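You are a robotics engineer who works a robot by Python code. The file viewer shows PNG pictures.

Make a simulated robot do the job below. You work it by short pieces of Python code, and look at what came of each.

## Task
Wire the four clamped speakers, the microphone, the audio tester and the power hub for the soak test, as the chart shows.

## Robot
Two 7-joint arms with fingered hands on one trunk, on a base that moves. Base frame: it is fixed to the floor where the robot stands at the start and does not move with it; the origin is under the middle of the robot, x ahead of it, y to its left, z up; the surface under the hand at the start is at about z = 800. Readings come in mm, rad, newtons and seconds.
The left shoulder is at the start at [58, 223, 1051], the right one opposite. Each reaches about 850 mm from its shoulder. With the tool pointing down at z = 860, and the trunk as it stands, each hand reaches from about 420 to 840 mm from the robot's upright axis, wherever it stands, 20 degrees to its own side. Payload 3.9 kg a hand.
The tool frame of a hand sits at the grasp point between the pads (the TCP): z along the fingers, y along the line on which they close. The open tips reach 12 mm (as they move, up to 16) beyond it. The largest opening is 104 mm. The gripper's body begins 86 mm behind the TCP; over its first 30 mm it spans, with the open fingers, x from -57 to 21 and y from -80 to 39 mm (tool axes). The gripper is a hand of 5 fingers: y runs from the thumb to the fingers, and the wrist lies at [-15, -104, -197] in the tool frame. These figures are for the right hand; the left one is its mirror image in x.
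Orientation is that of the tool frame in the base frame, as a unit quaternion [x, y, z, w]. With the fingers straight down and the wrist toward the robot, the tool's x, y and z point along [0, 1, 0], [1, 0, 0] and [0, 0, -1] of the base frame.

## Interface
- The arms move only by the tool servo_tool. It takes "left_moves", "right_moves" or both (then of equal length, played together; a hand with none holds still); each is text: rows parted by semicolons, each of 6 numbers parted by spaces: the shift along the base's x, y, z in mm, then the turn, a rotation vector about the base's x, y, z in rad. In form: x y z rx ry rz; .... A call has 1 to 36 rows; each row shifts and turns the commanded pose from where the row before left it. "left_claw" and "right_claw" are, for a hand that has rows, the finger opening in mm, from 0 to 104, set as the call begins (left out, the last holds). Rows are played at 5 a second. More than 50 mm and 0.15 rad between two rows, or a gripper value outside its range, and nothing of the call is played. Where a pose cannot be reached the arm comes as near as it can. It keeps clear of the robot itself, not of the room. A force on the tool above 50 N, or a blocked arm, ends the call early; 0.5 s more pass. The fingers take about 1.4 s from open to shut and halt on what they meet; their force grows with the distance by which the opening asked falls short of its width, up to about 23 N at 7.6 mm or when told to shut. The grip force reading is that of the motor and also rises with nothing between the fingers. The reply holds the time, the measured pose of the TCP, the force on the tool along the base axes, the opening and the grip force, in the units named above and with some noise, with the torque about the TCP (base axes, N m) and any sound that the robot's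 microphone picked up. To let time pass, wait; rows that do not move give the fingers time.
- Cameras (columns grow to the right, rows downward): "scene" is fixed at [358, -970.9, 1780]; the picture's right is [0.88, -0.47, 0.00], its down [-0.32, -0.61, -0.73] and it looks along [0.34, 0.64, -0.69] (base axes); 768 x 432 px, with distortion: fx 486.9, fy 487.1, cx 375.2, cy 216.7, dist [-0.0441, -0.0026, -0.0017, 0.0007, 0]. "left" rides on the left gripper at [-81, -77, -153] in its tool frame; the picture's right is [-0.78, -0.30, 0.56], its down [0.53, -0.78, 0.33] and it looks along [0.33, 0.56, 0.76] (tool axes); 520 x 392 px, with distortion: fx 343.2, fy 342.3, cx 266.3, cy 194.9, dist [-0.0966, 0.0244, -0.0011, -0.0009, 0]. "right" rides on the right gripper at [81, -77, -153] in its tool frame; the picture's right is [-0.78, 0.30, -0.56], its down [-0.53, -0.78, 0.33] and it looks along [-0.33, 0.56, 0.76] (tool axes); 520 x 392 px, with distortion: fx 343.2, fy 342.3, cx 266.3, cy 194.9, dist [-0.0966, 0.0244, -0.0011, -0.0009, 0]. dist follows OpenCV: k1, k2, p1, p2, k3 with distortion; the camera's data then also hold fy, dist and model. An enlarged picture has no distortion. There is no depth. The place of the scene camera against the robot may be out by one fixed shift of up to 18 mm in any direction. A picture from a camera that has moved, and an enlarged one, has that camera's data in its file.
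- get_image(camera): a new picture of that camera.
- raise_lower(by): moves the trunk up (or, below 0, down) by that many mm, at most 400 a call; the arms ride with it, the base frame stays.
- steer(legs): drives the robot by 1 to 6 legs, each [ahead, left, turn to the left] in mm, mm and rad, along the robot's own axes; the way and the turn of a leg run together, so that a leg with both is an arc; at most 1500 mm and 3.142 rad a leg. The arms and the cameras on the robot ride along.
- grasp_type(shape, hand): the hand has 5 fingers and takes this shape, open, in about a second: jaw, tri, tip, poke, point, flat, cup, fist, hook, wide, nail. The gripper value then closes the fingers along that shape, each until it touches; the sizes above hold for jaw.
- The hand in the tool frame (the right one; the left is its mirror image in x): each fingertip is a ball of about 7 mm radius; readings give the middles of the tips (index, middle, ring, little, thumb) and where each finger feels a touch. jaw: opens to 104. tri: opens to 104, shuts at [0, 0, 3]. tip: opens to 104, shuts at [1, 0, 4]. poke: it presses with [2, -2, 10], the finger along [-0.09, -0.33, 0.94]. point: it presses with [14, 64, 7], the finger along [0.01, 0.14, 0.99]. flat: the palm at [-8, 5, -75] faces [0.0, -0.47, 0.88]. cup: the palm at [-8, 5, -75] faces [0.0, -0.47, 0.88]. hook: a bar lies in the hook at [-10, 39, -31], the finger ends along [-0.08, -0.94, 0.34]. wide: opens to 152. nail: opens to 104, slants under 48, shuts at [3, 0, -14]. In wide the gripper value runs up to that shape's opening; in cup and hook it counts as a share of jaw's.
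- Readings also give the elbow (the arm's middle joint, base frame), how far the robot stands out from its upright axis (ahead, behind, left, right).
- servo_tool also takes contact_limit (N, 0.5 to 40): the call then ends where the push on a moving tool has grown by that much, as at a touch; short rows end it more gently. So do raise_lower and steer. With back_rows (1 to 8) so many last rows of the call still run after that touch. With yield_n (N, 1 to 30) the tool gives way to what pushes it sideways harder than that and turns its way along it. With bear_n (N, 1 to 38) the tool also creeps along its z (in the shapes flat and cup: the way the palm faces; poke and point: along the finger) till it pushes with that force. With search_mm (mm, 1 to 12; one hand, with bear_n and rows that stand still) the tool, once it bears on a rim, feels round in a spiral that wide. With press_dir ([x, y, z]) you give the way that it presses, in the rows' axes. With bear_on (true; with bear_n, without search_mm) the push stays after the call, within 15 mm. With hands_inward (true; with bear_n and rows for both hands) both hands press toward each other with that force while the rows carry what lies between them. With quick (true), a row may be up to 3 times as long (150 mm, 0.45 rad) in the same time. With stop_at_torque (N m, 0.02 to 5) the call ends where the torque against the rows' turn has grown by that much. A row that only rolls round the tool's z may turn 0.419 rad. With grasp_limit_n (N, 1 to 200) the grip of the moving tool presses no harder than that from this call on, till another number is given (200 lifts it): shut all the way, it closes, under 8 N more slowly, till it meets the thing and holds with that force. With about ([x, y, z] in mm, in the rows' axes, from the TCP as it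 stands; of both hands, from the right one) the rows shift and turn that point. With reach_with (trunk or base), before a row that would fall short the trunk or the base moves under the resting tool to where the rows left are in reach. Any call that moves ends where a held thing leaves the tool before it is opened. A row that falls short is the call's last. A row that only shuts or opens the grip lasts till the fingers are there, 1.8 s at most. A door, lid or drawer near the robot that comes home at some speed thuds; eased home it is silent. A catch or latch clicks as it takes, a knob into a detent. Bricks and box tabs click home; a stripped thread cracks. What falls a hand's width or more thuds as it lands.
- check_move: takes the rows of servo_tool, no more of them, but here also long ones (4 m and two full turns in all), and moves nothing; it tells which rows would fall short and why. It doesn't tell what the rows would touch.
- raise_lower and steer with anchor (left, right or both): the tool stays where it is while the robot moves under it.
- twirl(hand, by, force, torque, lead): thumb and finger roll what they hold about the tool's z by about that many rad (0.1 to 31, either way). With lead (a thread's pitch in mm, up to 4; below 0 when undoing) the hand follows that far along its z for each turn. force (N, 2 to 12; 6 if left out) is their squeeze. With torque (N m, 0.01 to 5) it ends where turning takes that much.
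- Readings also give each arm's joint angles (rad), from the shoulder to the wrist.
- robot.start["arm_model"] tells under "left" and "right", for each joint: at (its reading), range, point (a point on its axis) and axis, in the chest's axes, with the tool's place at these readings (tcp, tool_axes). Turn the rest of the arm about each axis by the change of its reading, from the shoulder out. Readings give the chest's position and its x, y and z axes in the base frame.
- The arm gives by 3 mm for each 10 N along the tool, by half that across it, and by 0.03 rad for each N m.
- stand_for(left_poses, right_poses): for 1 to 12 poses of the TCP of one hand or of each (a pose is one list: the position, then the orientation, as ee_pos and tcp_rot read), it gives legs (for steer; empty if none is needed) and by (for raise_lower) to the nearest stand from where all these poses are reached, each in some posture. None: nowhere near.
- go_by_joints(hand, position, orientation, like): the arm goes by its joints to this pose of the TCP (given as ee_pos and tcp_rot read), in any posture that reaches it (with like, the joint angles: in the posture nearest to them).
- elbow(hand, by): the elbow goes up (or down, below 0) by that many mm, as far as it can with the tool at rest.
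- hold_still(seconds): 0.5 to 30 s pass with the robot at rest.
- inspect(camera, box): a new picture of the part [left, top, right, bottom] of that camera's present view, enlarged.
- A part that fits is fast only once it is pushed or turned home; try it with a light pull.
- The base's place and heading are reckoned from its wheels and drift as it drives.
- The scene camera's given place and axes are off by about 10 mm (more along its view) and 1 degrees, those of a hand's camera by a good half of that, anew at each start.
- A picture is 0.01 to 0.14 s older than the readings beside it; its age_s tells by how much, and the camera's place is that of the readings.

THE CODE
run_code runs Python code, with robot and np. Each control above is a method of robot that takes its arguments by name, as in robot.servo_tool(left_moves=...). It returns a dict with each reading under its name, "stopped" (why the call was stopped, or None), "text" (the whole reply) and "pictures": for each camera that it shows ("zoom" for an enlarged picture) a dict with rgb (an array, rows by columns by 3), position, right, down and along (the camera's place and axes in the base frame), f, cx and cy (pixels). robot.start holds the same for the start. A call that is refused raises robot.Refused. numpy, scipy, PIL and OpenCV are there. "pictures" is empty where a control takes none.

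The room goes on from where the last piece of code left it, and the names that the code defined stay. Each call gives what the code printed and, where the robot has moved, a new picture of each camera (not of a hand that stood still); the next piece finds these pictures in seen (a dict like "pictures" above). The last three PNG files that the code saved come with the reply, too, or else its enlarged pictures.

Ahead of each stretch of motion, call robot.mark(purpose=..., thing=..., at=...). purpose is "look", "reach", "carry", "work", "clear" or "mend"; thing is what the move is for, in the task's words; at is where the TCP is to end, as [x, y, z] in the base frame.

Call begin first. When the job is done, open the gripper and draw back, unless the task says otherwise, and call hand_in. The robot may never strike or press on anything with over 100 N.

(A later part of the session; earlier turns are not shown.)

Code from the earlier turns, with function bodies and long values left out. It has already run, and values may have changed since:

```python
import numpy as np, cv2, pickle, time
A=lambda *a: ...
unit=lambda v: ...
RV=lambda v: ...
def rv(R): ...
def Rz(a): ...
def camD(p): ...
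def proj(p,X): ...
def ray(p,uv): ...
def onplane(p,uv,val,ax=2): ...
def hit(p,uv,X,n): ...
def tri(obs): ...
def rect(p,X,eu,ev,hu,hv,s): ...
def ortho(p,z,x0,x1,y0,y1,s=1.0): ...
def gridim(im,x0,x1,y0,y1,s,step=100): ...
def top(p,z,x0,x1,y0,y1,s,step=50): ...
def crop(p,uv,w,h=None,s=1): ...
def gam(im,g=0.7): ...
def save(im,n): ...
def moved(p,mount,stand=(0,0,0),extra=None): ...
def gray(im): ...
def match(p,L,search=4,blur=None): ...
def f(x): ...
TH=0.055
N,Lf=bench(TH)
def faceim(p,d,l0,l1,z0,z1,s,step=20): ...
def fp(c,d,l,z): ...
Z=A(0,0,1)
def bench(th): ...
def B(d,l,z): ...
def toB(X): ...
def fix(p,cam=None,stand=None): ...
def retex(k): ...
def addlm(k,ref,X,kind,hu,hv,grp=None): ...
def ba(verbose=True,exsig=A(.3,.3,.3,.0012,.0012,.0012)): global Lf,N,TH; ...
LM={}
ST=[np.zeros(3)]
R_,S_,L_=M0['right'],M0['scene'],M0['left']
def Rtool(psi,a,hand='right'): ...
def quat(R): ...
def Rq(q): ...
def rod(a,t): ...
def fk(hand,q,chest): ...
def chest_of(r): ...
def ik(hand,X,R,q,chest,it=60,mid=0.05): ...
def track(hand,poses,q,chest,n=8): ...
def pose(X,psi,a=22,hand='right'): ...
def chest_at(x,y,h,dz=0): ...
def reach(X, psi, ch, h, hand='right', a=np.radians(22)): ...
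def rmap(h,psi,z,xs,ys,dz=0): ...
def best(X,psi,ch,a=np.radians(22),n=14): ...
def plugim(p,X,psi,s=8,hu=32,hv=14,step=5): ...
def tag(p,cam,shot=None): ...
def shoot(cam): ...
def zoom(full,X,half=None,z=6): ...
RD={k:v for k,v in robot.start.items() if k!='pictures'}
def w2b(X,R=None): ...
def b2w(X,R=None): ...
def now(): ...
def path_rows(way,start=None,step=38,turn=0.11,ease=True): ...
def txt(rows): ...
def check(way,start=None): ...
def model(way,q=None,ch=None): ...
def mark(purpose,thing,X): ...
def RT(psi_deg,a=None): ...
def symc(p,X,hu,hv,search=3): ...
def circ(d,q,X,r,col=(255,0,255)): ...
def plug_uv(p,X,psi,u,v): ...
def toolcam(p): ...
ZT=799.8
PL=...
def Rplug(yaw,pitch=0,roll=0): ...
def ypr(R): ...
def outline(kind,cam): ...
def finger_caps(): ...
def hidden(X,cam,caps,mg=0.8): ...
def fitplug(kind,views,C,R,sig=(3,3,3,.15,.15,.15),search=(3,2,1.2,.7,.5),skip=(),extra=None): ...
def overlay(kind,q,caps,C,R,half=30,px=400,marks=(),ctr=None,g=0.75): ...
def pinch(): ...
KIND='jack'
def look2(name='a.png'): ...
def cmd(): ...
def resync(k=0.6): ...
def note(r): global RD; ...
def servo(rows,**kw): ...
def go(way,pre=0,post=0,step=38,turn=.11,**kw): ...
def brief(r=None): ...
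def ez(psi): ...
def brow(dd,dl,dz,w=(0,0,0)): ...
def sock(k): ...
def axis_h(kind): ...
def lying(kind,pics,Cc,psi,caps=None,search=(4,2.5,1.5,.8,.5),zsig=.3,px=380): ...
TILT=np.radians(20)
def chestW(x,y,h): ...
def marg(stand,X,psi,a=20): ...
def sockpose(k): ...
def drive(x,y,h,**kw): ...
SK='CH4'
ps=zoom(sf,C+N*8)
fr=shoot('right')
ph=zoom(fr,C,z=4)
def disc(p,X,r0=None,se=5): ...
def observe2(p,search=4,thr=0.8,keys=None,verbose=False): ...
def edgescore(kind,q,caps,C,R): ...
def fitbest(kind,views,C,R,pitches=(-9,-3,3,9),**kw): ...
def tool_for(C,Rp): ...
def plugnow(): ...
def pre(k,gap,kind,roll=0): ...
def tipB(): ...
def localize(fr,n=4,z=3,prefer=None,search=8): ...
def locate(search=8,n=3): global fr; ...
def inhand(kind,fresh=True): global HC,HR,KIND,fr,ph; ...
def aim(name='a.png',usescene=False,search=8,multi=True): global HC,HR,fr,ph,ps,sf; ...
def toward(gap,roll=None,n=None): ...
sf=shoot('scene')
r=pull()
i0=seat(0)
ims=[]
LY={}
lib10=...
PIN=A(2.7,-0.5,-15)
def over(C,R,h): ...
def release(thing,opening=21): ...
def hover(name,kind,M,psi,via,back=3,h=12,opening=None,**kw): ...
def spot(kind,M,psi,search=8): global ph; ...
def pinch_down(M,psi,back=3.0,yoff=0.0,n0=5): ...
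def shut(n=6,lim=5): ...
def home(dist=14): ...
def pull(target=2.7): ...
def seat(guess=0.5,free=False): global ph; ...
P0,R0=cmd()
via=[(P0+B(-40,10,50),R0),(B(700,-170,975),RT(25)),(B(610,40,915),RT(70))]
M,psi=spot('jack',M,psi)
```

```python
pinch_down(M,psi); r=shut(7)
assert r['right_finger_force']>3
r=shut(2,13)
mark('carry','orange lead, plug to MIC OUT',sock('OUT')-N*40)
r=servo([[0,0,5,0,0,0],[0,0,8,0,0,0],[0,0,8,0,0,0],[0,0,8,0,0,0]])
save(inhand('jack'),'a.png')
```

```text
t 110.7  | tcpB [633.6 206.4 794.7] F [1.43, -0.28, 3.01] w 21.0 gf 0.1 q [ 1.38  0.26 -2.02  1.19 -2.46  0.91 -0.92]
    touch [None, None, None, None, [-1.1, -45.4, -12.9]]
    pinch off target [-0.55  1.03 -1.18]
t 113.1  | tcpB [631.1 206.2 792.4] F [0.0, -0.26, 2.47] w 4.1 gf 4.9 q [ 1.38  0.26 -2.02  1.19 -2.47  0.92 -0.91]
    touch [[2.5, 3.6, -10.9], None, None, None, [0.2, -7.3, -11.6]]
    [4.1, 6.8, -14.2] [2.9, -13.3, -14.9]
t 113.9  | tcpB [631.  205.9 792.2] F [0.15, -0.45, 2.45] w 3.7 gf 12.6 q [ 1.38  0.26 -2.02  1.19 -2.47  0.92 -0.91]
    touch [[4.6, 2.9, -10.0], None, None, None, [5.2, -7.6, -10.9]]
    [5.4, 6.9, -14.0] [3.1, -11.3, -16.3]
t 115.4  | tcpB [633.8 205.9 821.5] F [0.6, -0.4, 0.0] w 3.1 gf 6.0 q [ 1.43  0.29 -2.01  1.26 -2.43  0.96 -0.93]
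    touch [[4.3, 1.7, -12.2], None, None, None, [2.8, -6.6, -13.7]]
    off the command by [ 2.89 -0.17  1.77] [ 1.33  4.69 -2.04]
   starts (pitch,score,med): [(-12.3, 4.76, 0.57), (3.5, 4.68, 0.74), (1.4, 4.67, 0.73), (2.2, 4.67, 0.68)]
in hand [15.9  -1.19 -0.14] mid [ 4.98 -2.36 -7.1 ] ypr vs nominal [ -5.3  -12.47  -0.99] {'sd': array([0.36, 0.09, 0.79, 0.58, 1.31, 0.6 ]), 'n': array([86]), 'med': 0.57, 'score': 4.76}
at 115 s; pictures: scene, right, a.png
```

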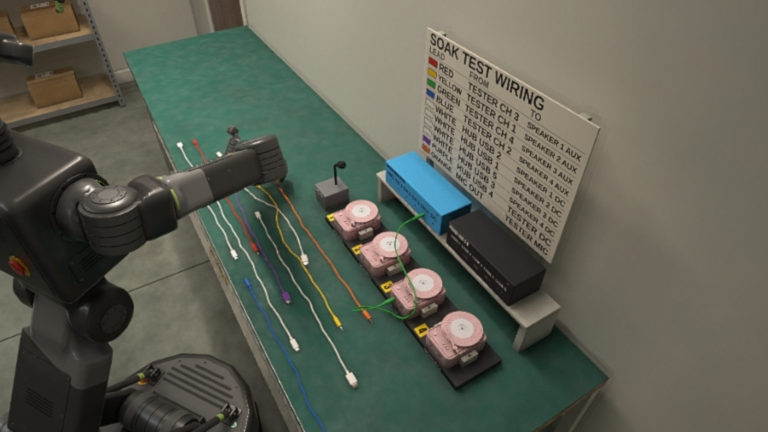

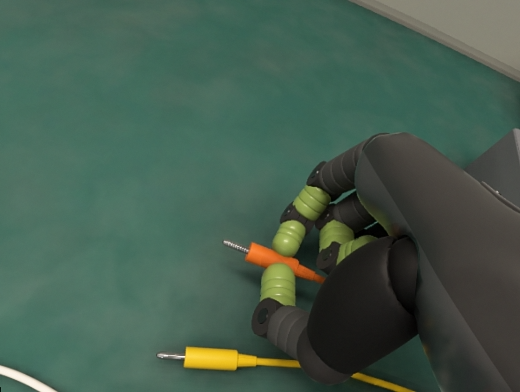

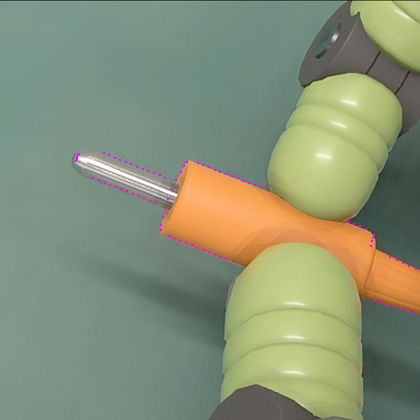

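```python
def profile(p,M,psi,z,us,s=20):
    e=ez(psi); X=A(M[0],M[1],z); im,_=rect(fix(p),X,e,np.cross(e,Z),32,12,s); return im
out=[]
for nm,kind,X,ps_,z in [('gL','jack',(670,-116),92,804.9),('puR','A',(498.8,-216),-89.5,807.0),('W3R','C',(467,-352),-87,806)]:
    M_,p_,im=lying(kind,[R_,S_],A(X[0],X[1],0),ps_,caps=[],search=(6,4,2.5,1.5,.8,.5),zsig=1,px=100); LY[nm]=(M_,p_)
    out.append(plugim(fix(R_),A(M_[0],M_[1],z),np.radians(p_),s=20,hu=30,hv=9,step=1))
save(gam(np.vstack(out),.7),'a.png')
```

```text
lying jack mid [ 669.48 -113.77  804.55] B [ 662.8  -147.81  804.55] ypr [89.92 -1.18 -0.05] {'sd': array([0.13, 0.14, 0.35, 1.15, 0.87, 0.34]), 'n': array([103, 107]), 'med': 1.2}
lying A mid [ 498.82 -215.91  803.43] B [ 487.15 -241.1   803.43] ypr [-89.46   2.38   0.66] {'sd': array([0.05, 0.07, 0.25, 0.61, 0.65, 0.16]), 'n': array([148, 104]), 'med': 0.57}
lying C mid [ 467.76 -353.13  803.28] B [ 449.12 -376.55  803.28] ypr [-87.38   1.55   0.04] {'sd': array([0.05, 0.08, 0.21, 0.75, 0.7 , 0.17]), 'n': array([123, 115]), 'med': 0.53}
at 115 s; pictures: a.png
```

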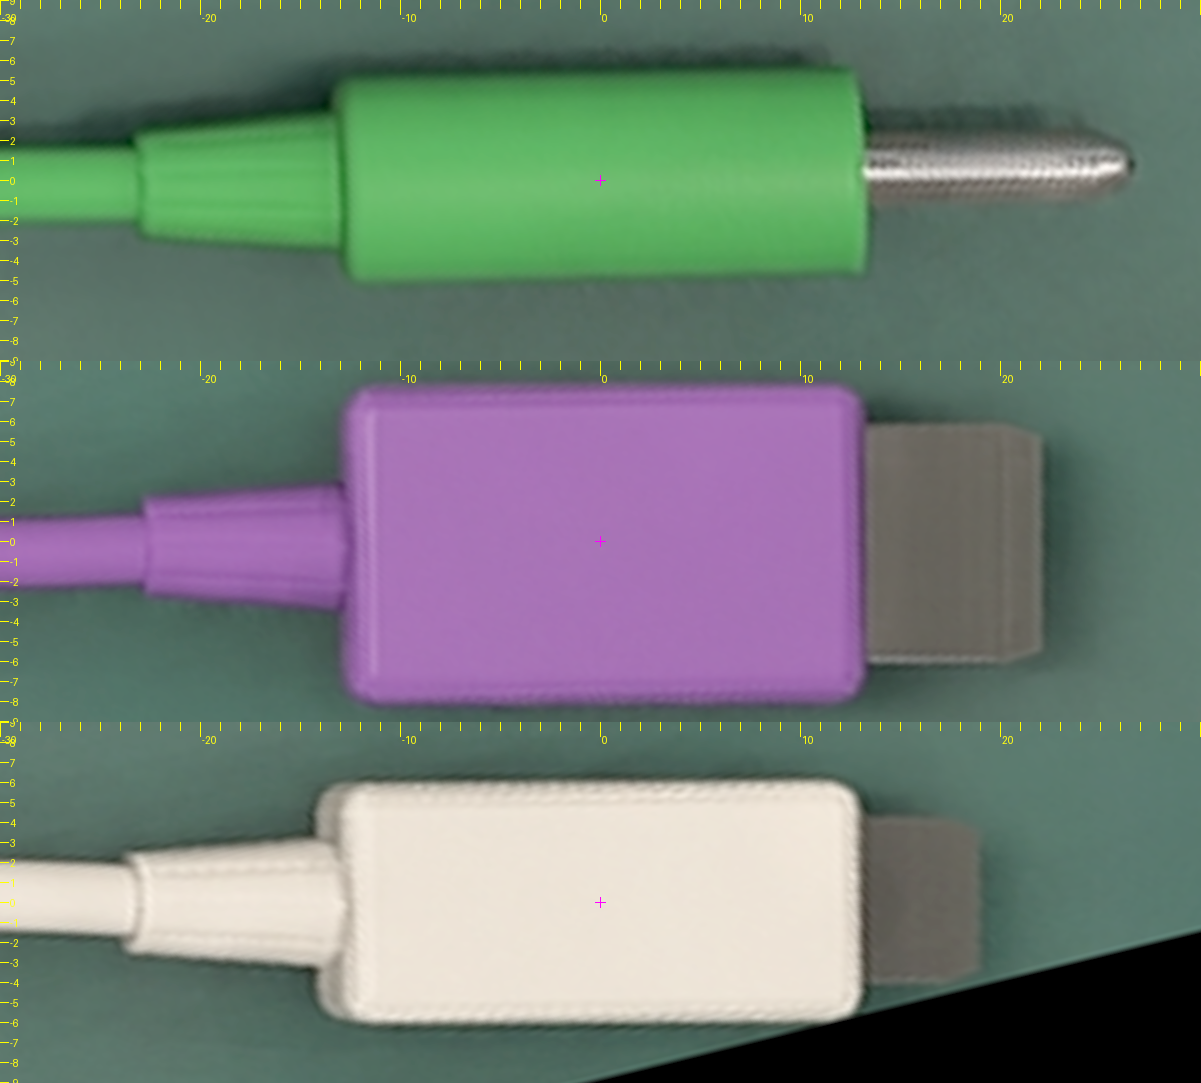

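```python
src=open('lib6.py').read()
src=src.replace("'jack':dict(round=True,r=5.25,pr=1.75,pl=13.7),'barrel':dict(round=True,r=5.25,pr=2.75,pl=9.5)","'jack':dict(round=True,r=5.0,pr=1.75,pl=14.0),'barrel':dict(round=True,r=5.0,pr=2.75,pl=9.5)")
src=src.replace("pw=6.0,ph=2.25,pl=10.0","pw=6.0,ph=2.25,pl=9.5").replace("pl=7.0)","pl=6.7)").replace("cyl(-35.5,-28.5,2.45,2.9,'relief')","cyl(-35.5,-28.5,2.6,3.05,'relief')")
src=src.replace("arc(-25.8,r-.1,ph-1.2,ph+1.2,'rear')","arc(-25.8,r-.1,ph-1.2,ph+1.2,'rear'); (arc(-.15,r-.15,ph-.8,ph+.8,'front',8) if cam[0]/D>.06 else None)")
open('lib6.py','w').write(src); exec(src)
src=open('lib9.py').read()
src=src.replace("C1,R1,inf=fitbest(kind,[(q,caps)],C,Rp,sig=","C1,R1,inf=fitbest(kind,[(q,caps)],C,Rp,pitches=pitches,sig=").replace("def inhand(kind,fresh=True):","def inhand(kind,fresh=True,pitches=(-3,2,7,12)):")
open('lib9.py','w').write(src); exec(src)
save(inhand('jack',False,(-12,-3,2,7,12)),'a.png')
```

```text
starts (pitch,score,med): [(-10.8, 4.69, 0.52), (-11.6, 4.66, 0.54), (-6.1, 4.64, 0.59), (-6.2, 4.63, 0.57), (2.8, 4.56, 0.57)]
in hand [16.21 -1.48 -0.7 ] mid [ 5.1  -2.49 -7.37] ypr vs nominal [ -4.54 -10.96  -0.36] {'sd': array([0.37, 0.09, 0.8 , 0.58, 1.53, 0.71]), 'n': array([83]), 'med': 0.52, 'score': 4.69}
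at 115 s; pictures: a.png
```

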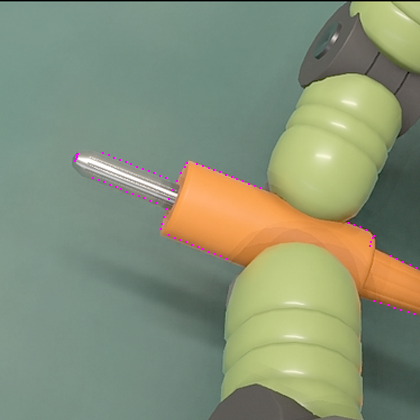

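```python
C,Rp=plugnow(); p6=zoom(fr,C-Rp[:,0]*6,z=5); q=fix(p6); P,R=now()
Rn=R@Rtool(0,TILT).T@Rplug(0,np.radians(5)); C1,R1,inf=fitplug('jack',[(q,finger_caps())],C-13*Rp[:,0]+13*Rn[:,0],Rn,sig=(3,3,3,.01,.01,.15),search=(2,1.2,.7,.5))
print(ypr(Rtool(0,TILT)@R.T@R1),R.T@(C1-P),inf,edgescore('jack',q,finger_caps(),C1,R1),edgescore('jack',q,finger_caps(),C,Rp))
save(np.hstack([overlay('jack',q,finger_caps(),C,Rp,24,700,ctr=C-Rp[:,0]*6,g=1.3),overlay('jack',q,finger_caps(),C1,R1,24,700,ctr=C-Rp[:,0]*6,g=1.3)]),'a.png')
```

```text
[ 2.93  4.2  -0.25] [17.64 -3.37 -4.13] {'sd': array([0.31, 0.08, 0.68, 0.57, 0.54, 0.28]), 'n': array([96]), 'med': 0.52} 4.378915786743164 4.338308334350586
at 115 s; pictures: a.png
```

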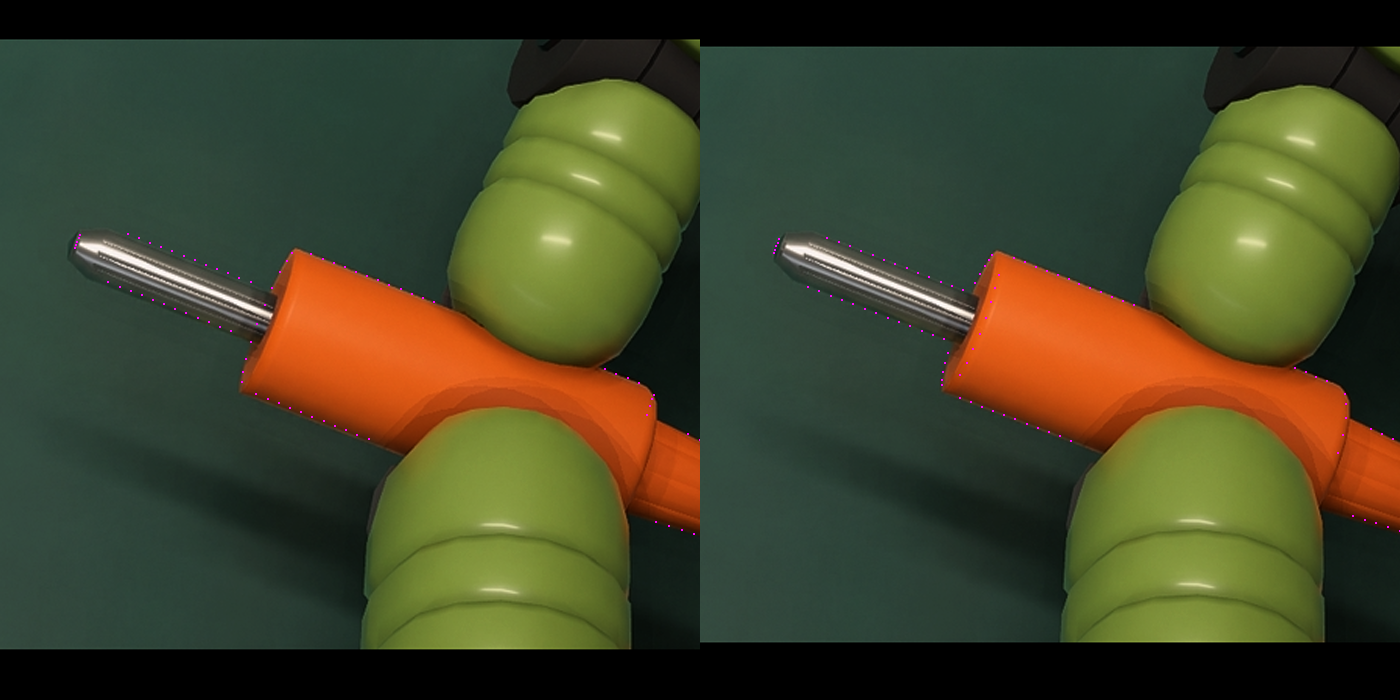

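```python
HC=R.T@(C1-P); HR=R.T@R1
src=open('lib9.py').read()
i0_=src.index('def inhand'); i1_=src.index('def toward')
src=src[:i0_]+r'''def heldfit(C,Rp,first=False,p0=None):
    """fit the held plug in the hand picture ph; the pitch is kept near the usual one"""
    P,R=now(); ft=A(RD['right_fingertips']); ym=(ft[0,1]+ft[4,1])/2; rnd=PL[KIND]['round']
    p0=(4 if rnd else 0) if p0 is None else p0
    def ex(C,Rp): return [((R.T@(C-15*Rp[:,0]-P))[1]-ym-.3)/1.2,(ypr(Rtool(0,TILT)@R.T@Rp)[1]-p0)/(2.5 if rnd else 6)]
    return fitplug(KIND,[(fix(ph),finger_caps())],C,Rp,sig=(5,3,3,.01 if rnd else .1,.3,.2),search=((4,3) if first else ())+(2,1.2,.7,.5,.4),extra=ex)
def inhand(kind,fresh=True,p0=None):
    global HC,HR,fr,ph,KIND
    KIND=kind; P,R=now()
    if fresh: fr=shoot('right')
    ph=zoom(fr,P+R@A(9,-2,-7),z=4); ft=A(RD['right_fingertips']); ym=(ft[0,1]+ft[4,1])/2
    Rp=R@Rtool(0,TILT).T@Rplug(0,np.radians((4 if PL[kind]['round'] else 0) if p0 is None else p0)); C=P+R@A(3,ym+.3,-7.5)+Rp[:,0]*14
    C1,R1,inf=heldfit(C,Rp,True,p0)
    HC=R.T@(C1-P); HR=R.T@R1; print('in hand',HC,'mid',R.T@(C1-13*R1[:,0]-P),'ypr vs nominal',ypr(Rtool(0,TILT)@HR),inf)
    return overlay(kind,fix(ph),finger_caps(),C1,R1,25,560,g=.8)
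def aim(name='a.png',usescene=False,search=8,p0=None):
    global fr,ph,ps,HC,HR,sf
    locate(search)
    C,Rp=plugnow(); ph=zoom(fr,C-N*4,z=4); sf=shoot('scene'); ps=zoom(sf,C+N*8); caps=finger_caps(); P,R=now()
    C1,R1,inf=heldfit(C,Rp,True,p0)
    print(' hand only: tip',toB(C1+R1[:,0]*PL[KIND]['pl'])-toB(sock(SK)),'ypr',ypr(Rz(-TH)@R1),inf)
    if usescene:
        C1,R1,inf=fitplug(KIND,[(fix(ph),caps),(fix(ps),caps)],C1,R1,sig=(3,3,3,.01 if PL[KIND]['round'] else .08,.04,.1),search=(2,1.2,.8,.6))
        print(' both:      tip',toB(C1+R1[:,0]*PL[KIND]['pl'])-toB(sock(SK)),'ypr',ypr(Rz(-TH)@R1),inf)
    HC=R.T@(C1-P); HR=R.T@R1; print(' in hand',HC,ypr(Rtool(0,TILT)@HR),'cmd-meas',toB(cmd()[0]-P))
    save(np.hstack([overlay(KIND,fix(ph),caps,C1,R1,25,560,[sock(SK)],ctr=C1-N*4,g=.7),overlay(KIND,fix(ps),[],C1,R1,20,560,[sock(SK)],ctr=C1+12*N,g=.6)[:,80:480]]),name)
'''+src[i1_:]
open('lib9.py','w').write(src); exec(src); exec(open('lib10.py').read())
SK='OUT'
def via(d,l,z,psi,roll=0): return tool_for(B(d,l,z),Rplug(np.radians(psi),0,np.radians(roll)))
way=[via(665,195,845,68),via(672,110,838,20),tool_for(sock(SK)-N*38,Rplug(TH)),pre(SK,9,'jack')]
print(check(way+[pre(SK,-20,'jack')],cmd()))
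mark('carry','orange lead, plug to MIC OUT',way[-1][0])
r=go(way,step=30,turn=.1,post=2)
aim()
```

```text
every row is in reach
right fingertips at the last pose, as now bent (base frame): [[710.0, 45.0, 834.0], [687.0, 54.0, 875.0], [668.0, 56.0, 877.0], [656.0, 58.0, 878.0], [709.0, 64.0, 835.0]]
t 119.4  | tcpB [675.7  24.7 820.5] F [0.14, 0.18, 0.08] w 3.1 gf 5.9 q [ 1.33  0.24 -1.79  0.86 -1.97  1.77 -0.14]
    touch [[4.0, 1.5, -12.1], None, None, None, [3.7, -6.7, -13.2]]
 landmarks ['l1'] (0.04, []) ex [-0.1  0.2  0.  -0.3 -0.2 -0. ] st [-5.99 -1.47 17.09]
 hand only: tip [-8.05 -2.71  1.17] ypr [-3.17 -3.63  0.09] {'sd': array([0.15, 0.33, 0.72, 0.57, 1.92, 0.89]), 'n': array([86]), 'med': 0.45}
 in hand [18.16 -2.7  -4.71] [-0.44  0.85 -0.1 ] cmd-meas [-0.36  1.53 -1.49]
at 120 s; pictures: scene, right, a.png
```

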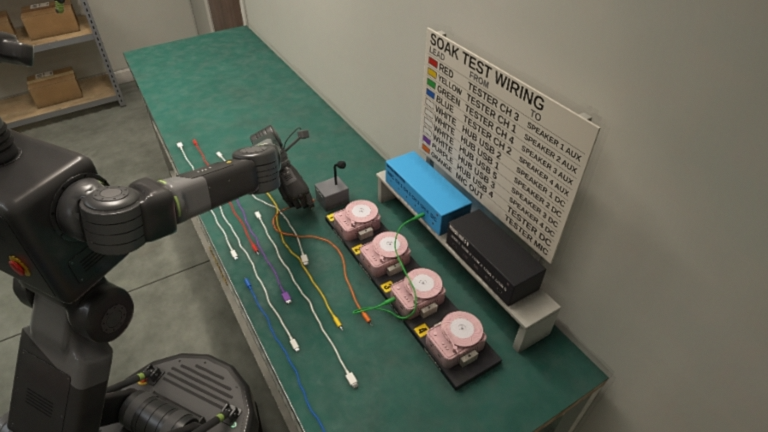

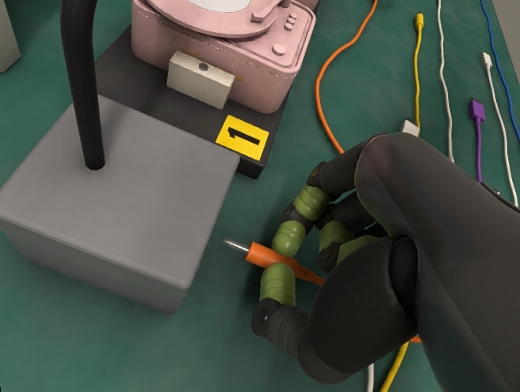

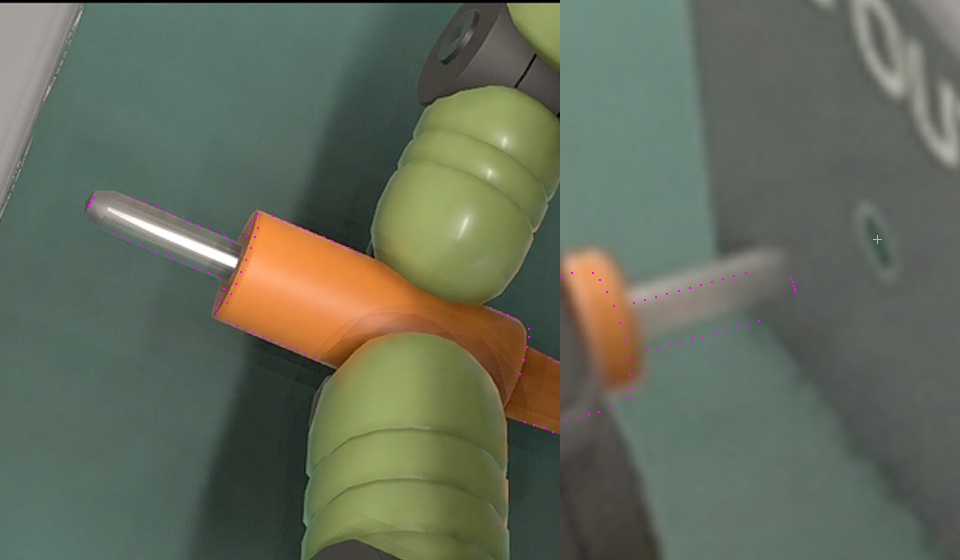

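```python
def both(dz=1.4,dp=3,name='a.png'):
    global HC,HR
    C,Rp=plugnow(); P,R=now(); caps=finger_caps(); u=unit(fix(ph)['position']-C)
    C1,R1,inf=fitplug(KIND,[(fix(ph),caps),(fix(ps),caps)],C+u*dz,RV(unit(np.cross(Rp[:,0],u))*np.radians(dp))@Rp,sig=(3,3,3,.01 if PL[KIND]['round'] else .08,.06,.1),search=(1.5,1,.8,.6))
    print(' both: tip',toB(C1+R1[:,0]*PL[KIND]['pl'])-toB(sock(SK)),'ypr',ypr(Rz(-TH)@R1),inf)
    HC=R.T@(C1-P); HR=R.T@R1; print(' in hand',HC,ypr(Rtool(0,TILT)@HR))
    save(np.hstack([overlay(KIND,fix(ph),caps,C1,R1,25,420,[sock(SK)],ctr=C1-N*4,g=.7),overlay(KIND,fix(ps),[],C1,R1,18,420,[sock(SK)],ctr=C1+12*N,g=.6)]),name)
both()
```

```text
both: tip [-7.82 -2.24  2.38] ypr [-3.44 -3.98  0.09] {'sd': array([0.1 , 0.1 , 0.2 , 0.57, 1.37, 0.64]), 'n': array([88, 33]), 'med': 0.59}
 in hand [18.71 -3.25 -5.9 ] [-0.7   0.51 -0.08]
at 120 s; pictures: a.png
```

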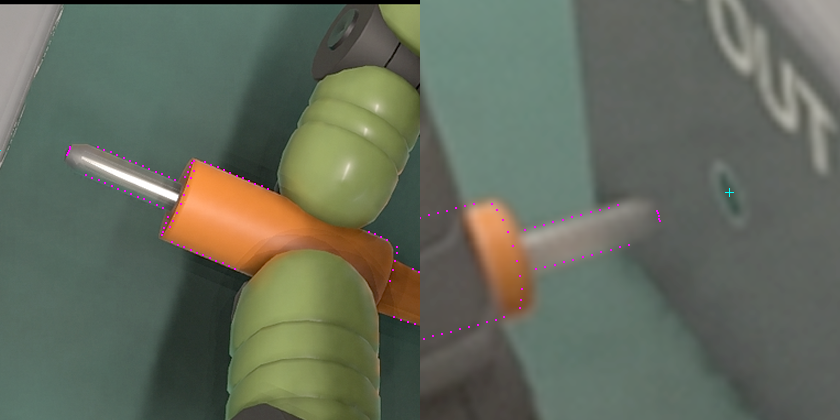

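```python
def lineup(gap=2.5,k=.7,roll=None):
    rows=toward(gap,roll); e=Rz(ST[-1][2]).T@(cmd()[0]-now()[0]); rows[:,:3]-=k*e/len(rows)
    r=servo(np.vstack([rows,np.zeros((1,6))])); print('   tip',tipB(),'cmd-meas',toB(cmd()[0]-now()[0]))
def feed(depth=16,lim=5):
    t=tipB(); e=toB(cmd()[0]-now()[0]); c=-t[1:]-.5*e[1:]; n=int(np.ceil((depth-t[0]-1)/2))
    r=servo([brow(.5,*c*.7),brow(.5,*c*.3)]+[brow(2,0,0)]*n,contact_limit=lim); print('   tip',tipB()); return r
HR=HR@Rplug(np.radians(.5),np.radians(1.2)); HC=HC+A(0,0,.3)
mark('work','orange plug into MIC OUT',pre(SK,-14,'jack')[0])
lineup(roll=0); r=feed()
save(seat(4.5),'a.png')
```

```text
t 120.4  | tcpB [681.3  25.1 817.3] F [-0.3, -0.4, -0.2] w 3.1 gf 6.0 q [ 1.33  0.26 -1.82  0.91 -2.01  1.74 -0.12]
    touch [[3.4, 1.7, -12.5], None, None, None, [3.7, -6.6, -12.7]]
   tip [-2.83 -0.33  0.67] cmd-meas [ 0.23  0.68 -1.1 ]
t 122.9 STOP stopped in row 9 (right hand): the force on the tool changed by as muc | tcpB [693.8  27.3 817.1] F [1.5, 0.3, -0.2] w 2.3 gf 13.5 q [ 1.33  0.23 -1.82  0.83 -2.01  1.72 -0.17]
    touch [[4.5, 1.9, -9.6], None, None, None, [3.0, -6.4, -12.5]]
   tip [9.65 1.94 0.47]
 landmarks ['dsc1', 'l1'] (0.11, []) ex [-0.4  0.1  0.2 -0.3 -0.7 -0.5] st [-5.85 -1.11 16.8 ]
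 seat [-5.21  0.26 -0.1 ] [-1.22  0.6   0.01] [(4.27, -5.2), (4.27, -5.2)]
at 123 s; pictures: scene, right, a.png
```

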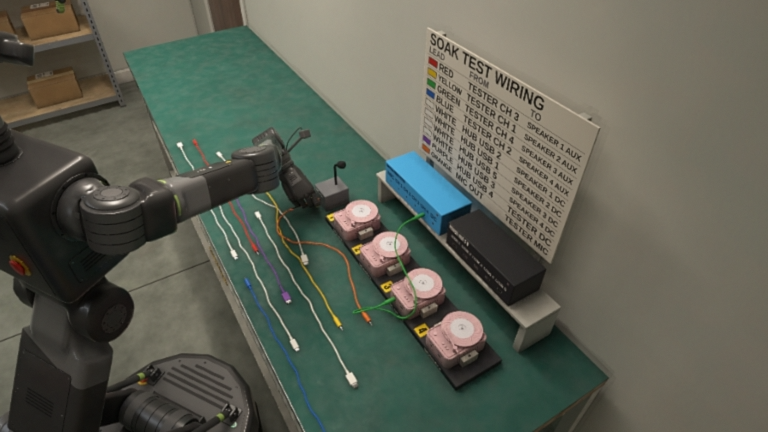

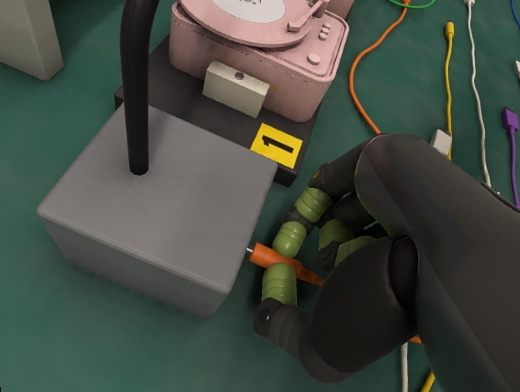

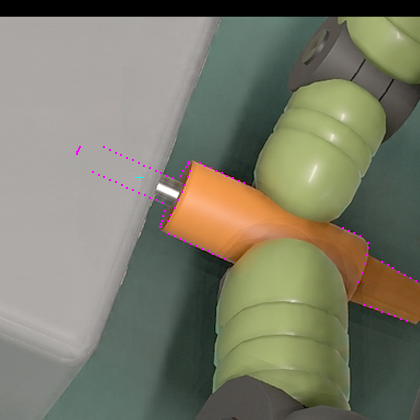

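```python
r=home(16); i0=seat(0)
sf=shoot('scene'); pz_=zoom(sf,LM['micT']['X']); q=fix(pz_); uv,sc_=match(q,LM['micT'],8); print('mic',uv-proj(q,LM['micT']['X']) if uv is not None else None,sc_)
save(i0,'a.png')
```

```text
t 124.1  | tcpB [703.8  26.7 817.5] F [-12.6, -1.9, -0.2] w 2.4 gf 23.1 q [ 1.32  0.21 -1.82  0.74 -2.01  1.69 -0.23]
    touch [[3.9, 1.6, -8.4], None, None, None, [2.4, -7.4, -10.8]]
    heard: snap
    off the command by [-6.19 -0.76  0.4 ] [-2.36  3.91  1.68]
   tip [19.76  1.56  0.71]
 landmarks ['dsc1', 'l1'] (0.18, []) ex [ 0.1  0.1  0.4 -0.6  0.3 -0.1] st [-5.92 -1.33 16.91]
 seat [ 0.37 -0.01 -0.  ] [0.03 0.13 0.  ] [(2.39, 0.4), (2.38, 0.4)]
mic [0.01 0.34] 0.5715365409851074
at 124 s; pictures: scene, right, a.png
```

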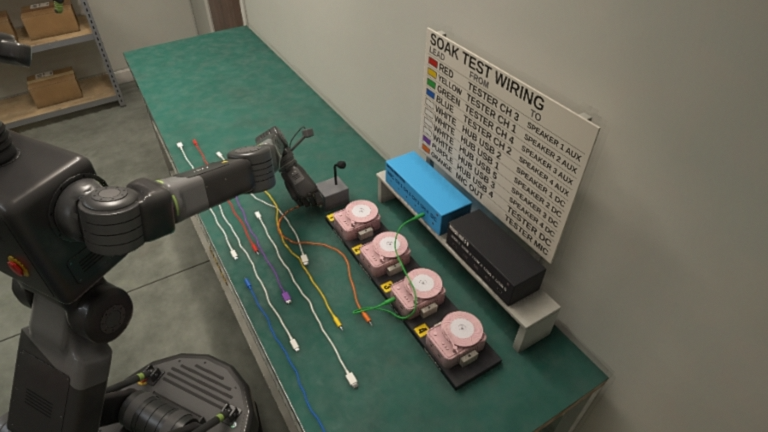

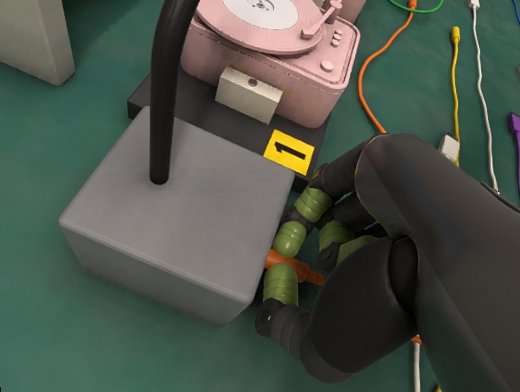

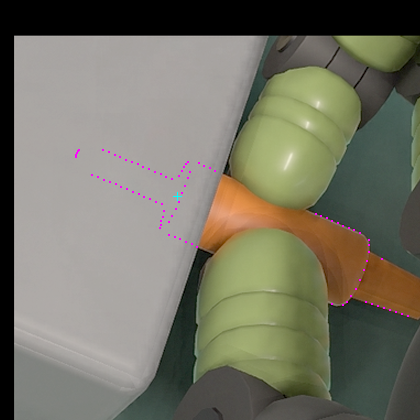

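```python
src=open('lib10.py').read()+r'''
def overview(x0=380,x1=900,y0=-760,y1=350,z=803,s=1.25,name='b.png',zz=2):
    """top view from the scene camera, put together of a few enlargements"""
    sf=shoot('scene'); out=ortho(fix(sf),z,x0,x1,y0,y1,s)
    for x in np.linspace(x0,x1,3)[1:2]:
        for y in np.linspace(y0,y1,7)[[5,3,1]]:
            p=zoom(sf,A(x,y,z),z=zz); q=fix(p); im=ortho(q,z,x0,x1,y0,y1,s); w=dict(q); w['rgb']=np.full_like(q['rgb'],255); m=ortho(w,z,x0,x1,y0,y1,s)[...,0]>=255
            m=cv2.erode(m.astype(np.uint8),np.ones((7,7),np.uint8))>0; out[m]=im[m]
    gridim(gam(out,.85),x0,x1,y0,y1,s,50).save(name)
def find(kind,X,psi):
    sf=shoot('scene'); p=zoom(sf,A(X[0],X[1],805)); return lying(kind,[p],A(X[0],X[1],0),psi,caps=[],search=(8,6,4,2.5,1.5,.8,.5),px=360)
'''
open('lib10.py','w').write(src); exec(src)
r=pull(); i0=seat(0)
overview()
```

```text
t 125.8  | tcpB [700.3  25.  818. ] F [-0.81, 0.54, 0.07] w 1.7 gf 13.2 q [ 1.33  0.22 -1.82  0.78 -2.01  1.7  -0.2 ]
    touch [[6.2, 1.8, -8.4], None, None, None, [5.4, -6.3, -10.2]]
    off the command by [-1.19 -2.27  0.9 ] [-4.3   1.9   1.35]
 landmarks ['dsc1', 'l1'] (0.43, []) ex [-0.2 -0.  -0.7  0.9 -0.4  0.7] st [-5.86 -1.07 16.81]
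 seat [ 0.36 -0.16  0.06] [ 0.46 -0.04 -0.  ] [(2.64, 0.4), (2.64, 0.4)]
at 126 s; pictures: scene, b.png
```

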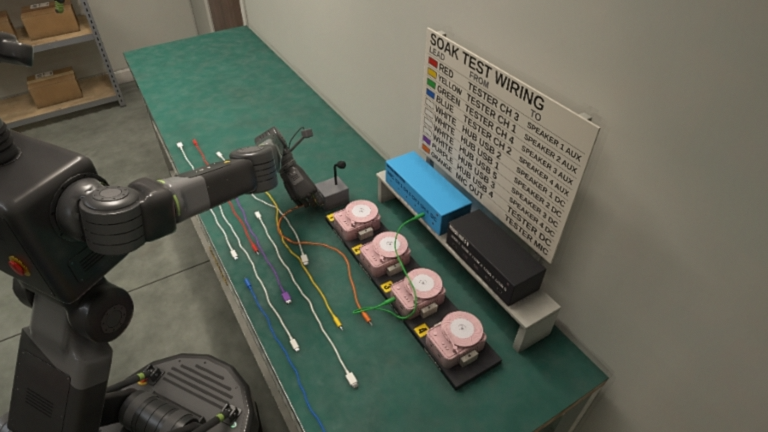

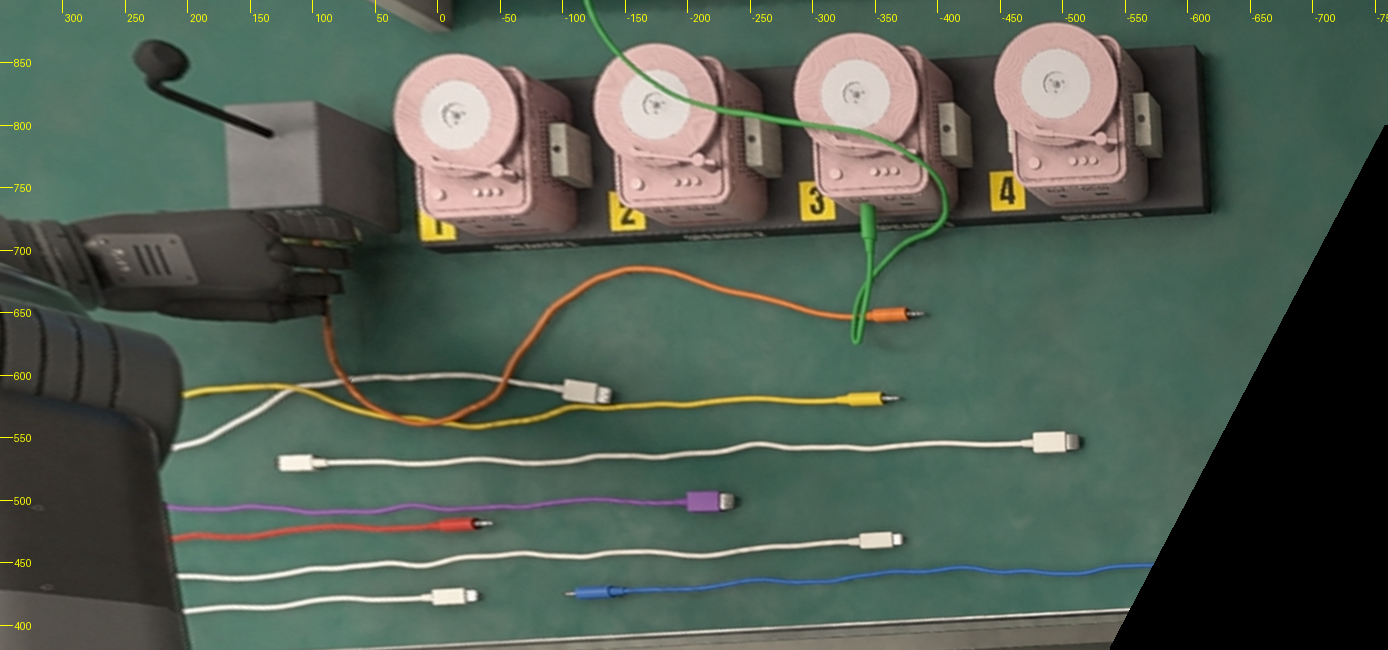

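```python
src=open('lib10.py').read()+r'''
def pull(target=3,n0=5):
    F=-(Rz(ST[-1][2])@A(RD.get('right_mean force',RD['right_force'])))@N; d=max(0,F/2.2); n=int(np.ceil(d/3.5))
    r=servo([brow(-d/max(n,1),0,0)]*n+[np.zeros(6)]*n0,bear_n=target,press_dir=[float(v) for v in Rz(ST[-1][2]).T@-N]); print('   last force',r['right_force']); return r
'''
open('lib10.py','w').write(src); exec(src)
r=pull(n0=4); i0=seat(0)
sf=shoot('scene'); p=zoom(sf,B(640,-400,820)); p2=zoom(fr,B(630,-340,810),z=4)
save(np.hstack([gam(p['rgb'])[:392],gam(p2['rgb'])]),'a.png')
```

```text
t 127.4  | tcpB [698.6  26.2 816.3] F [2.77, 0.97, -0.38] w 2.2 gf 23.3 q [ 1.33  0.23 -1.82  0.81 -2.01  1.71 -0.19]
    touch [[5.5, 0.8, -9.4], None, None, None, [7.4, -8.1, -9.6]]
   last force [3.2, 2.5, -0.7]
 landmarks ['dsc1', 'l1'] (0.31, []) ex [ 0.2 -0.  -0.6  0.6  0.4 -0.1] st [-5.93 -1.13 17.01]
 seat [ 0.29  0.06 -0.02] [-0.97  0.5   0.  ] [(2.76, 0.3), (2.76, 0.3)]
at 127 s; pictures: scene, a.png
```

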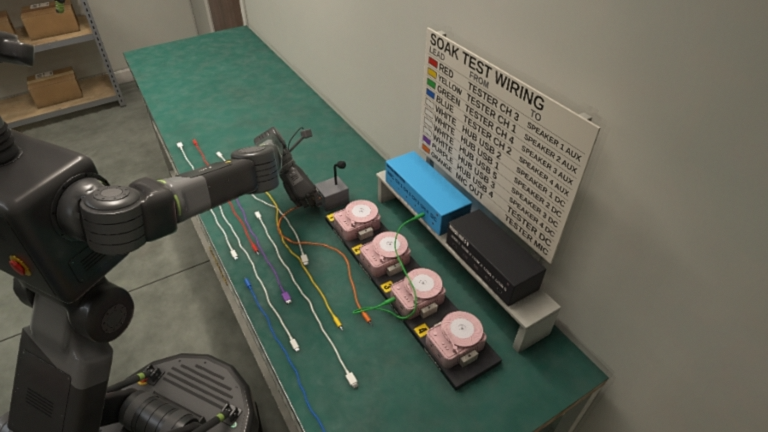

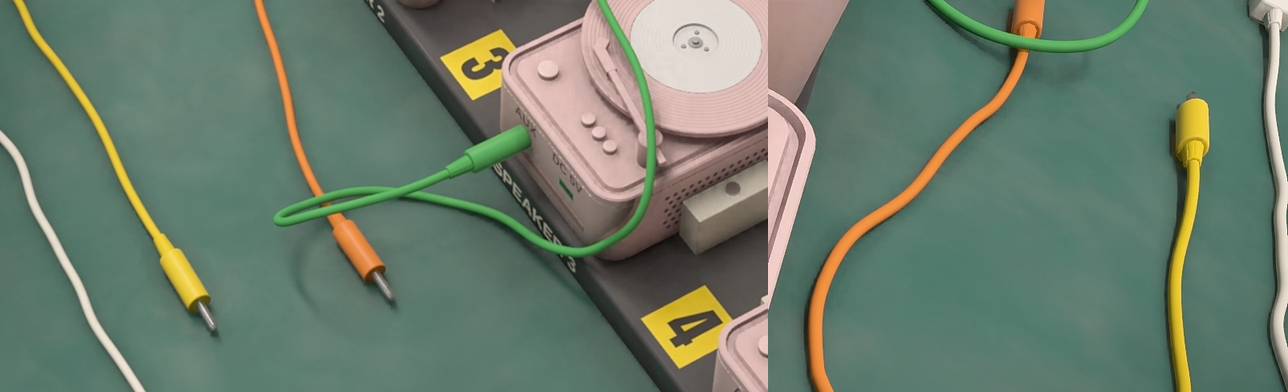

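```python
M,psi,im=find('jack',(648.5,-362),-88.5); P0,R0=cmd(); R=RT(psi); Cg=M-ez(psi)*4
via_=[(P0+B(-35,-10,55),R0),(B(610,-150,905),RT(-35)),(over(Cg+Lf*75-N*5,R,60),RT(psi+10)),(over(Cg+Lf*52,R,14),R),(over(Cg+Lf*10,R,10),R)]
print(check(via_+[(over(Cg,R,-1),R)],cmd()))
release('orange plug in MIC OUT')
mark('reach','orange lead, right plug',over(Cg,R,0))
r=go(via_,post=1,right_claw=21)
M,psi=spot('jack',M,psi)
sf=shoot('scene'); p=zoom(sf,B(640,-400,820)); save(gam(p['rgb']),'b.png')
```

```text
lying jack mid [ 648.13 -364.99  804.67] B [ 628.35 -398.08  804.67] ypr [-86.78   0.46   0.  ] {'sd': array([0.13, 0.24, 0.3 , 1.15, 0.79, 0.39]), 'n': array([127]), 'med': 0.54}
every row is in reach
right fingertips at the last pose, as now bent (base frame): [[642.0, -373.0, 807.0], [649.0, -345.0, 846.0], [650.0, -327.0, 846.0], [650.0, -314.0, 847.0], [660.0, -372.0, 809.0]]
t 128.7  | tcpB [696.   25.7 835.4] F [-0.3, -0.4, 0.2] w 20.6 gf 0.2 q [ 1.36  0.26 -1.81  0.88 -2.    1.75 -0.17]
t 133.6  | tcpB [ 628.8 -384.9  803.9] F [0.4, -0.2, 0.4] w 20.6 gf 0.0 q [ 1.39  1.11 -2.09  1.07 -1.24  1.65  0.6 ]
 NO landmarks
lying jack mid [ 644.03 -361.72  804.82] B [ 624.42 -394.6   804.82] ypr [-85.49   0.13   0.  ] {'sd': array([0.17, 0.13, 0.29, 1.15, 1.1 , 0.59]), 'n': array([60]), 'med': 1.57}
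at 134 s; pictures: scene, right, a.png, b.png
```

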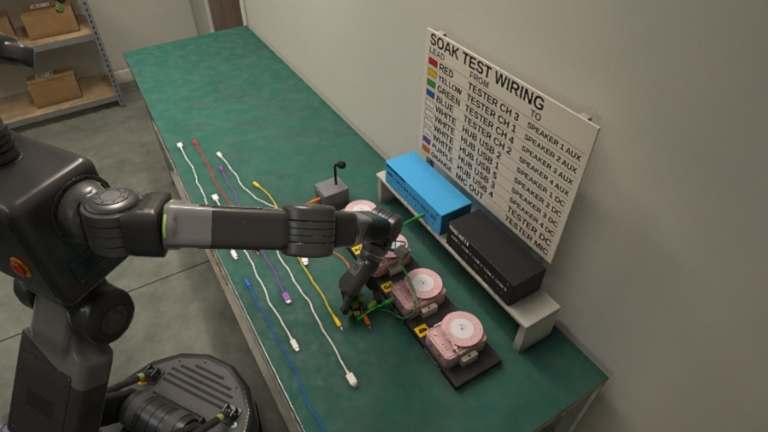

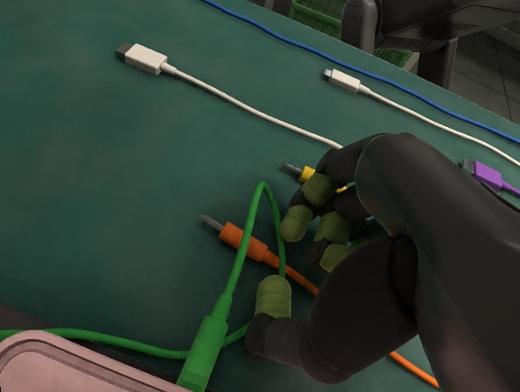

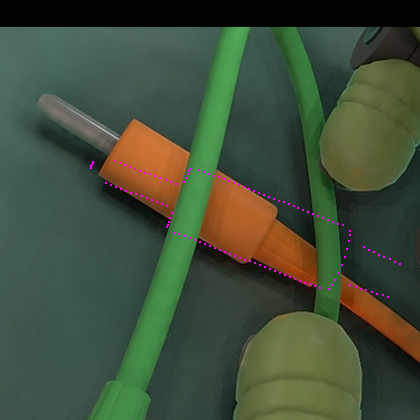

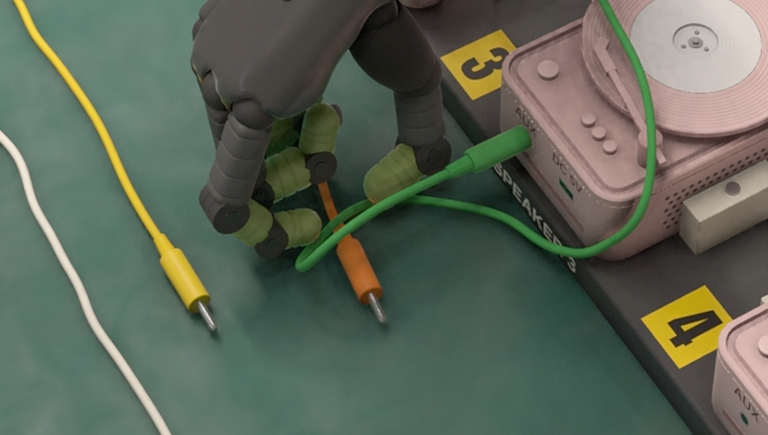

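```python
P0,R0=cmd(); mark('mend','orange lead',P0+B(6,48,0))
r=go([(P0+B(6,48,0),Rz(-.1)@R0)],step=14,post=1)
fr=shoot('right'); ph=zoom(fr,B(630,-360,805),z=2); top(fix(ph),802,590,700,-400,-250,5,10).save('a.png')
sf=shoot('scene'); p=zoom(sf,B(640,-380,820)); save(gam(p['rgb']),'b.png')
```

```text
t 134.9  | tcpB [ 634.3 -338.8  802. ] F [0.1, -0.1, 0.2] w 20.6 gf 0.1 q [ 1.35  1.   -2.04  0.97 -1.15  1.67  0.69]
at 135 s; pictures: scene, right, a.png, b.png
```

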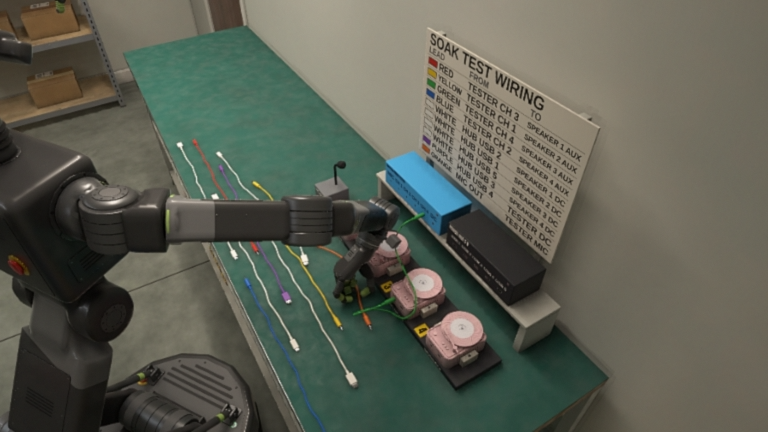

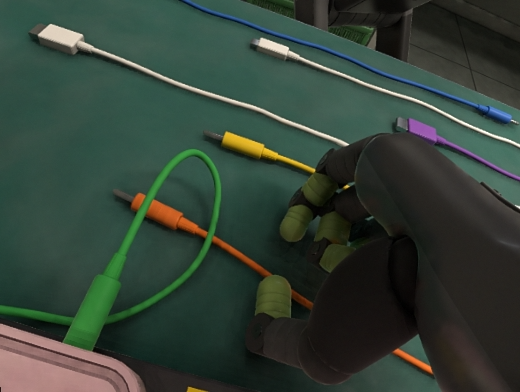

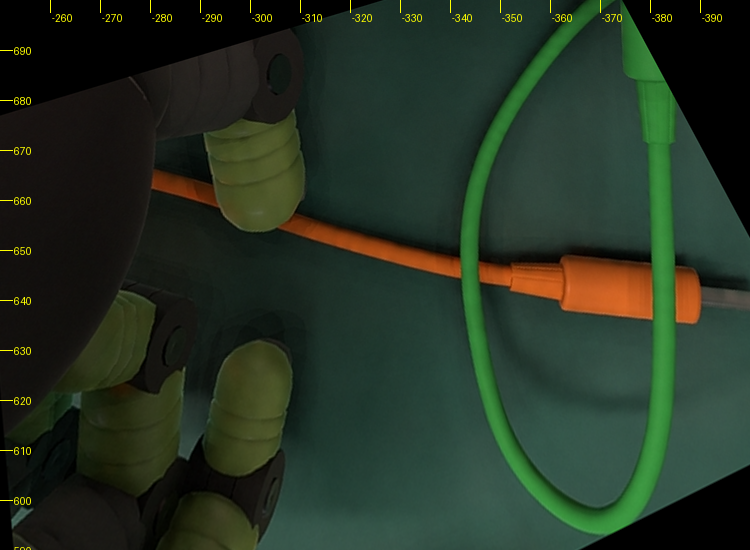

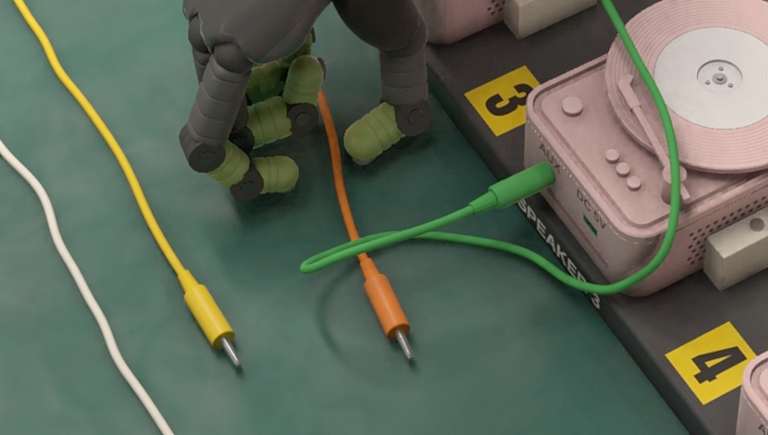

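```python
pinch_down(A(654.3,-309,0),-100,back=0); r=shut(7,6)
P0,R0=cmd(); mark('mend','orange lead',P0+B(-12,66,8))
r=go([(P0+B(-1,8,7),R0),(P0+B(-12,66,9),Rz(.1)@R0)],step=14)
fr=shoot('right'); ph=zoom(fr,B(625,-320,805),z=2); top(fix(ph),803,590,700,-400,-220,4,10).save('a.png')
```

```text
t 136.4  | tcpB [ 636.3 -345.8  793.3] F [0.28, -0.05, 0.52] w 20.7 gf 0.1 q [ 1.29  0.99 -2.01  0.86 -1.08  1.66  0.71]
    touch [[-1.6, 17.4, -8.7], None, None, None, [-0.2, -20.9, -6.3]]
    pinch off target [ 0.68 -0.09  0.75]
t 138.4  | tcpB [ 636.7 -343.8  793. ] F [0.3, -0.16, 3.66] w 0.0 gf 6.6 q [ 1.29  0.99 -2.01  0.86 -1.08  1.66  0.71]
    touch [[-0.9, 6.6, -7.3], None, None, None, [-1.0, -2.5, -6.6]]
    [4.5, 3.7, -12.6] [2.9, -8.9, -15.1]
t 140.1  | tcpB [ 623.3 -278.2  801.4] F [0.4, -0.4, 0.1] w 0.0 gf 3.0 q [ 1.34  0.93 -2.    1.02 -1.12  1.65  0.84]
at 140 s; pictures: scene, right, a.png
```

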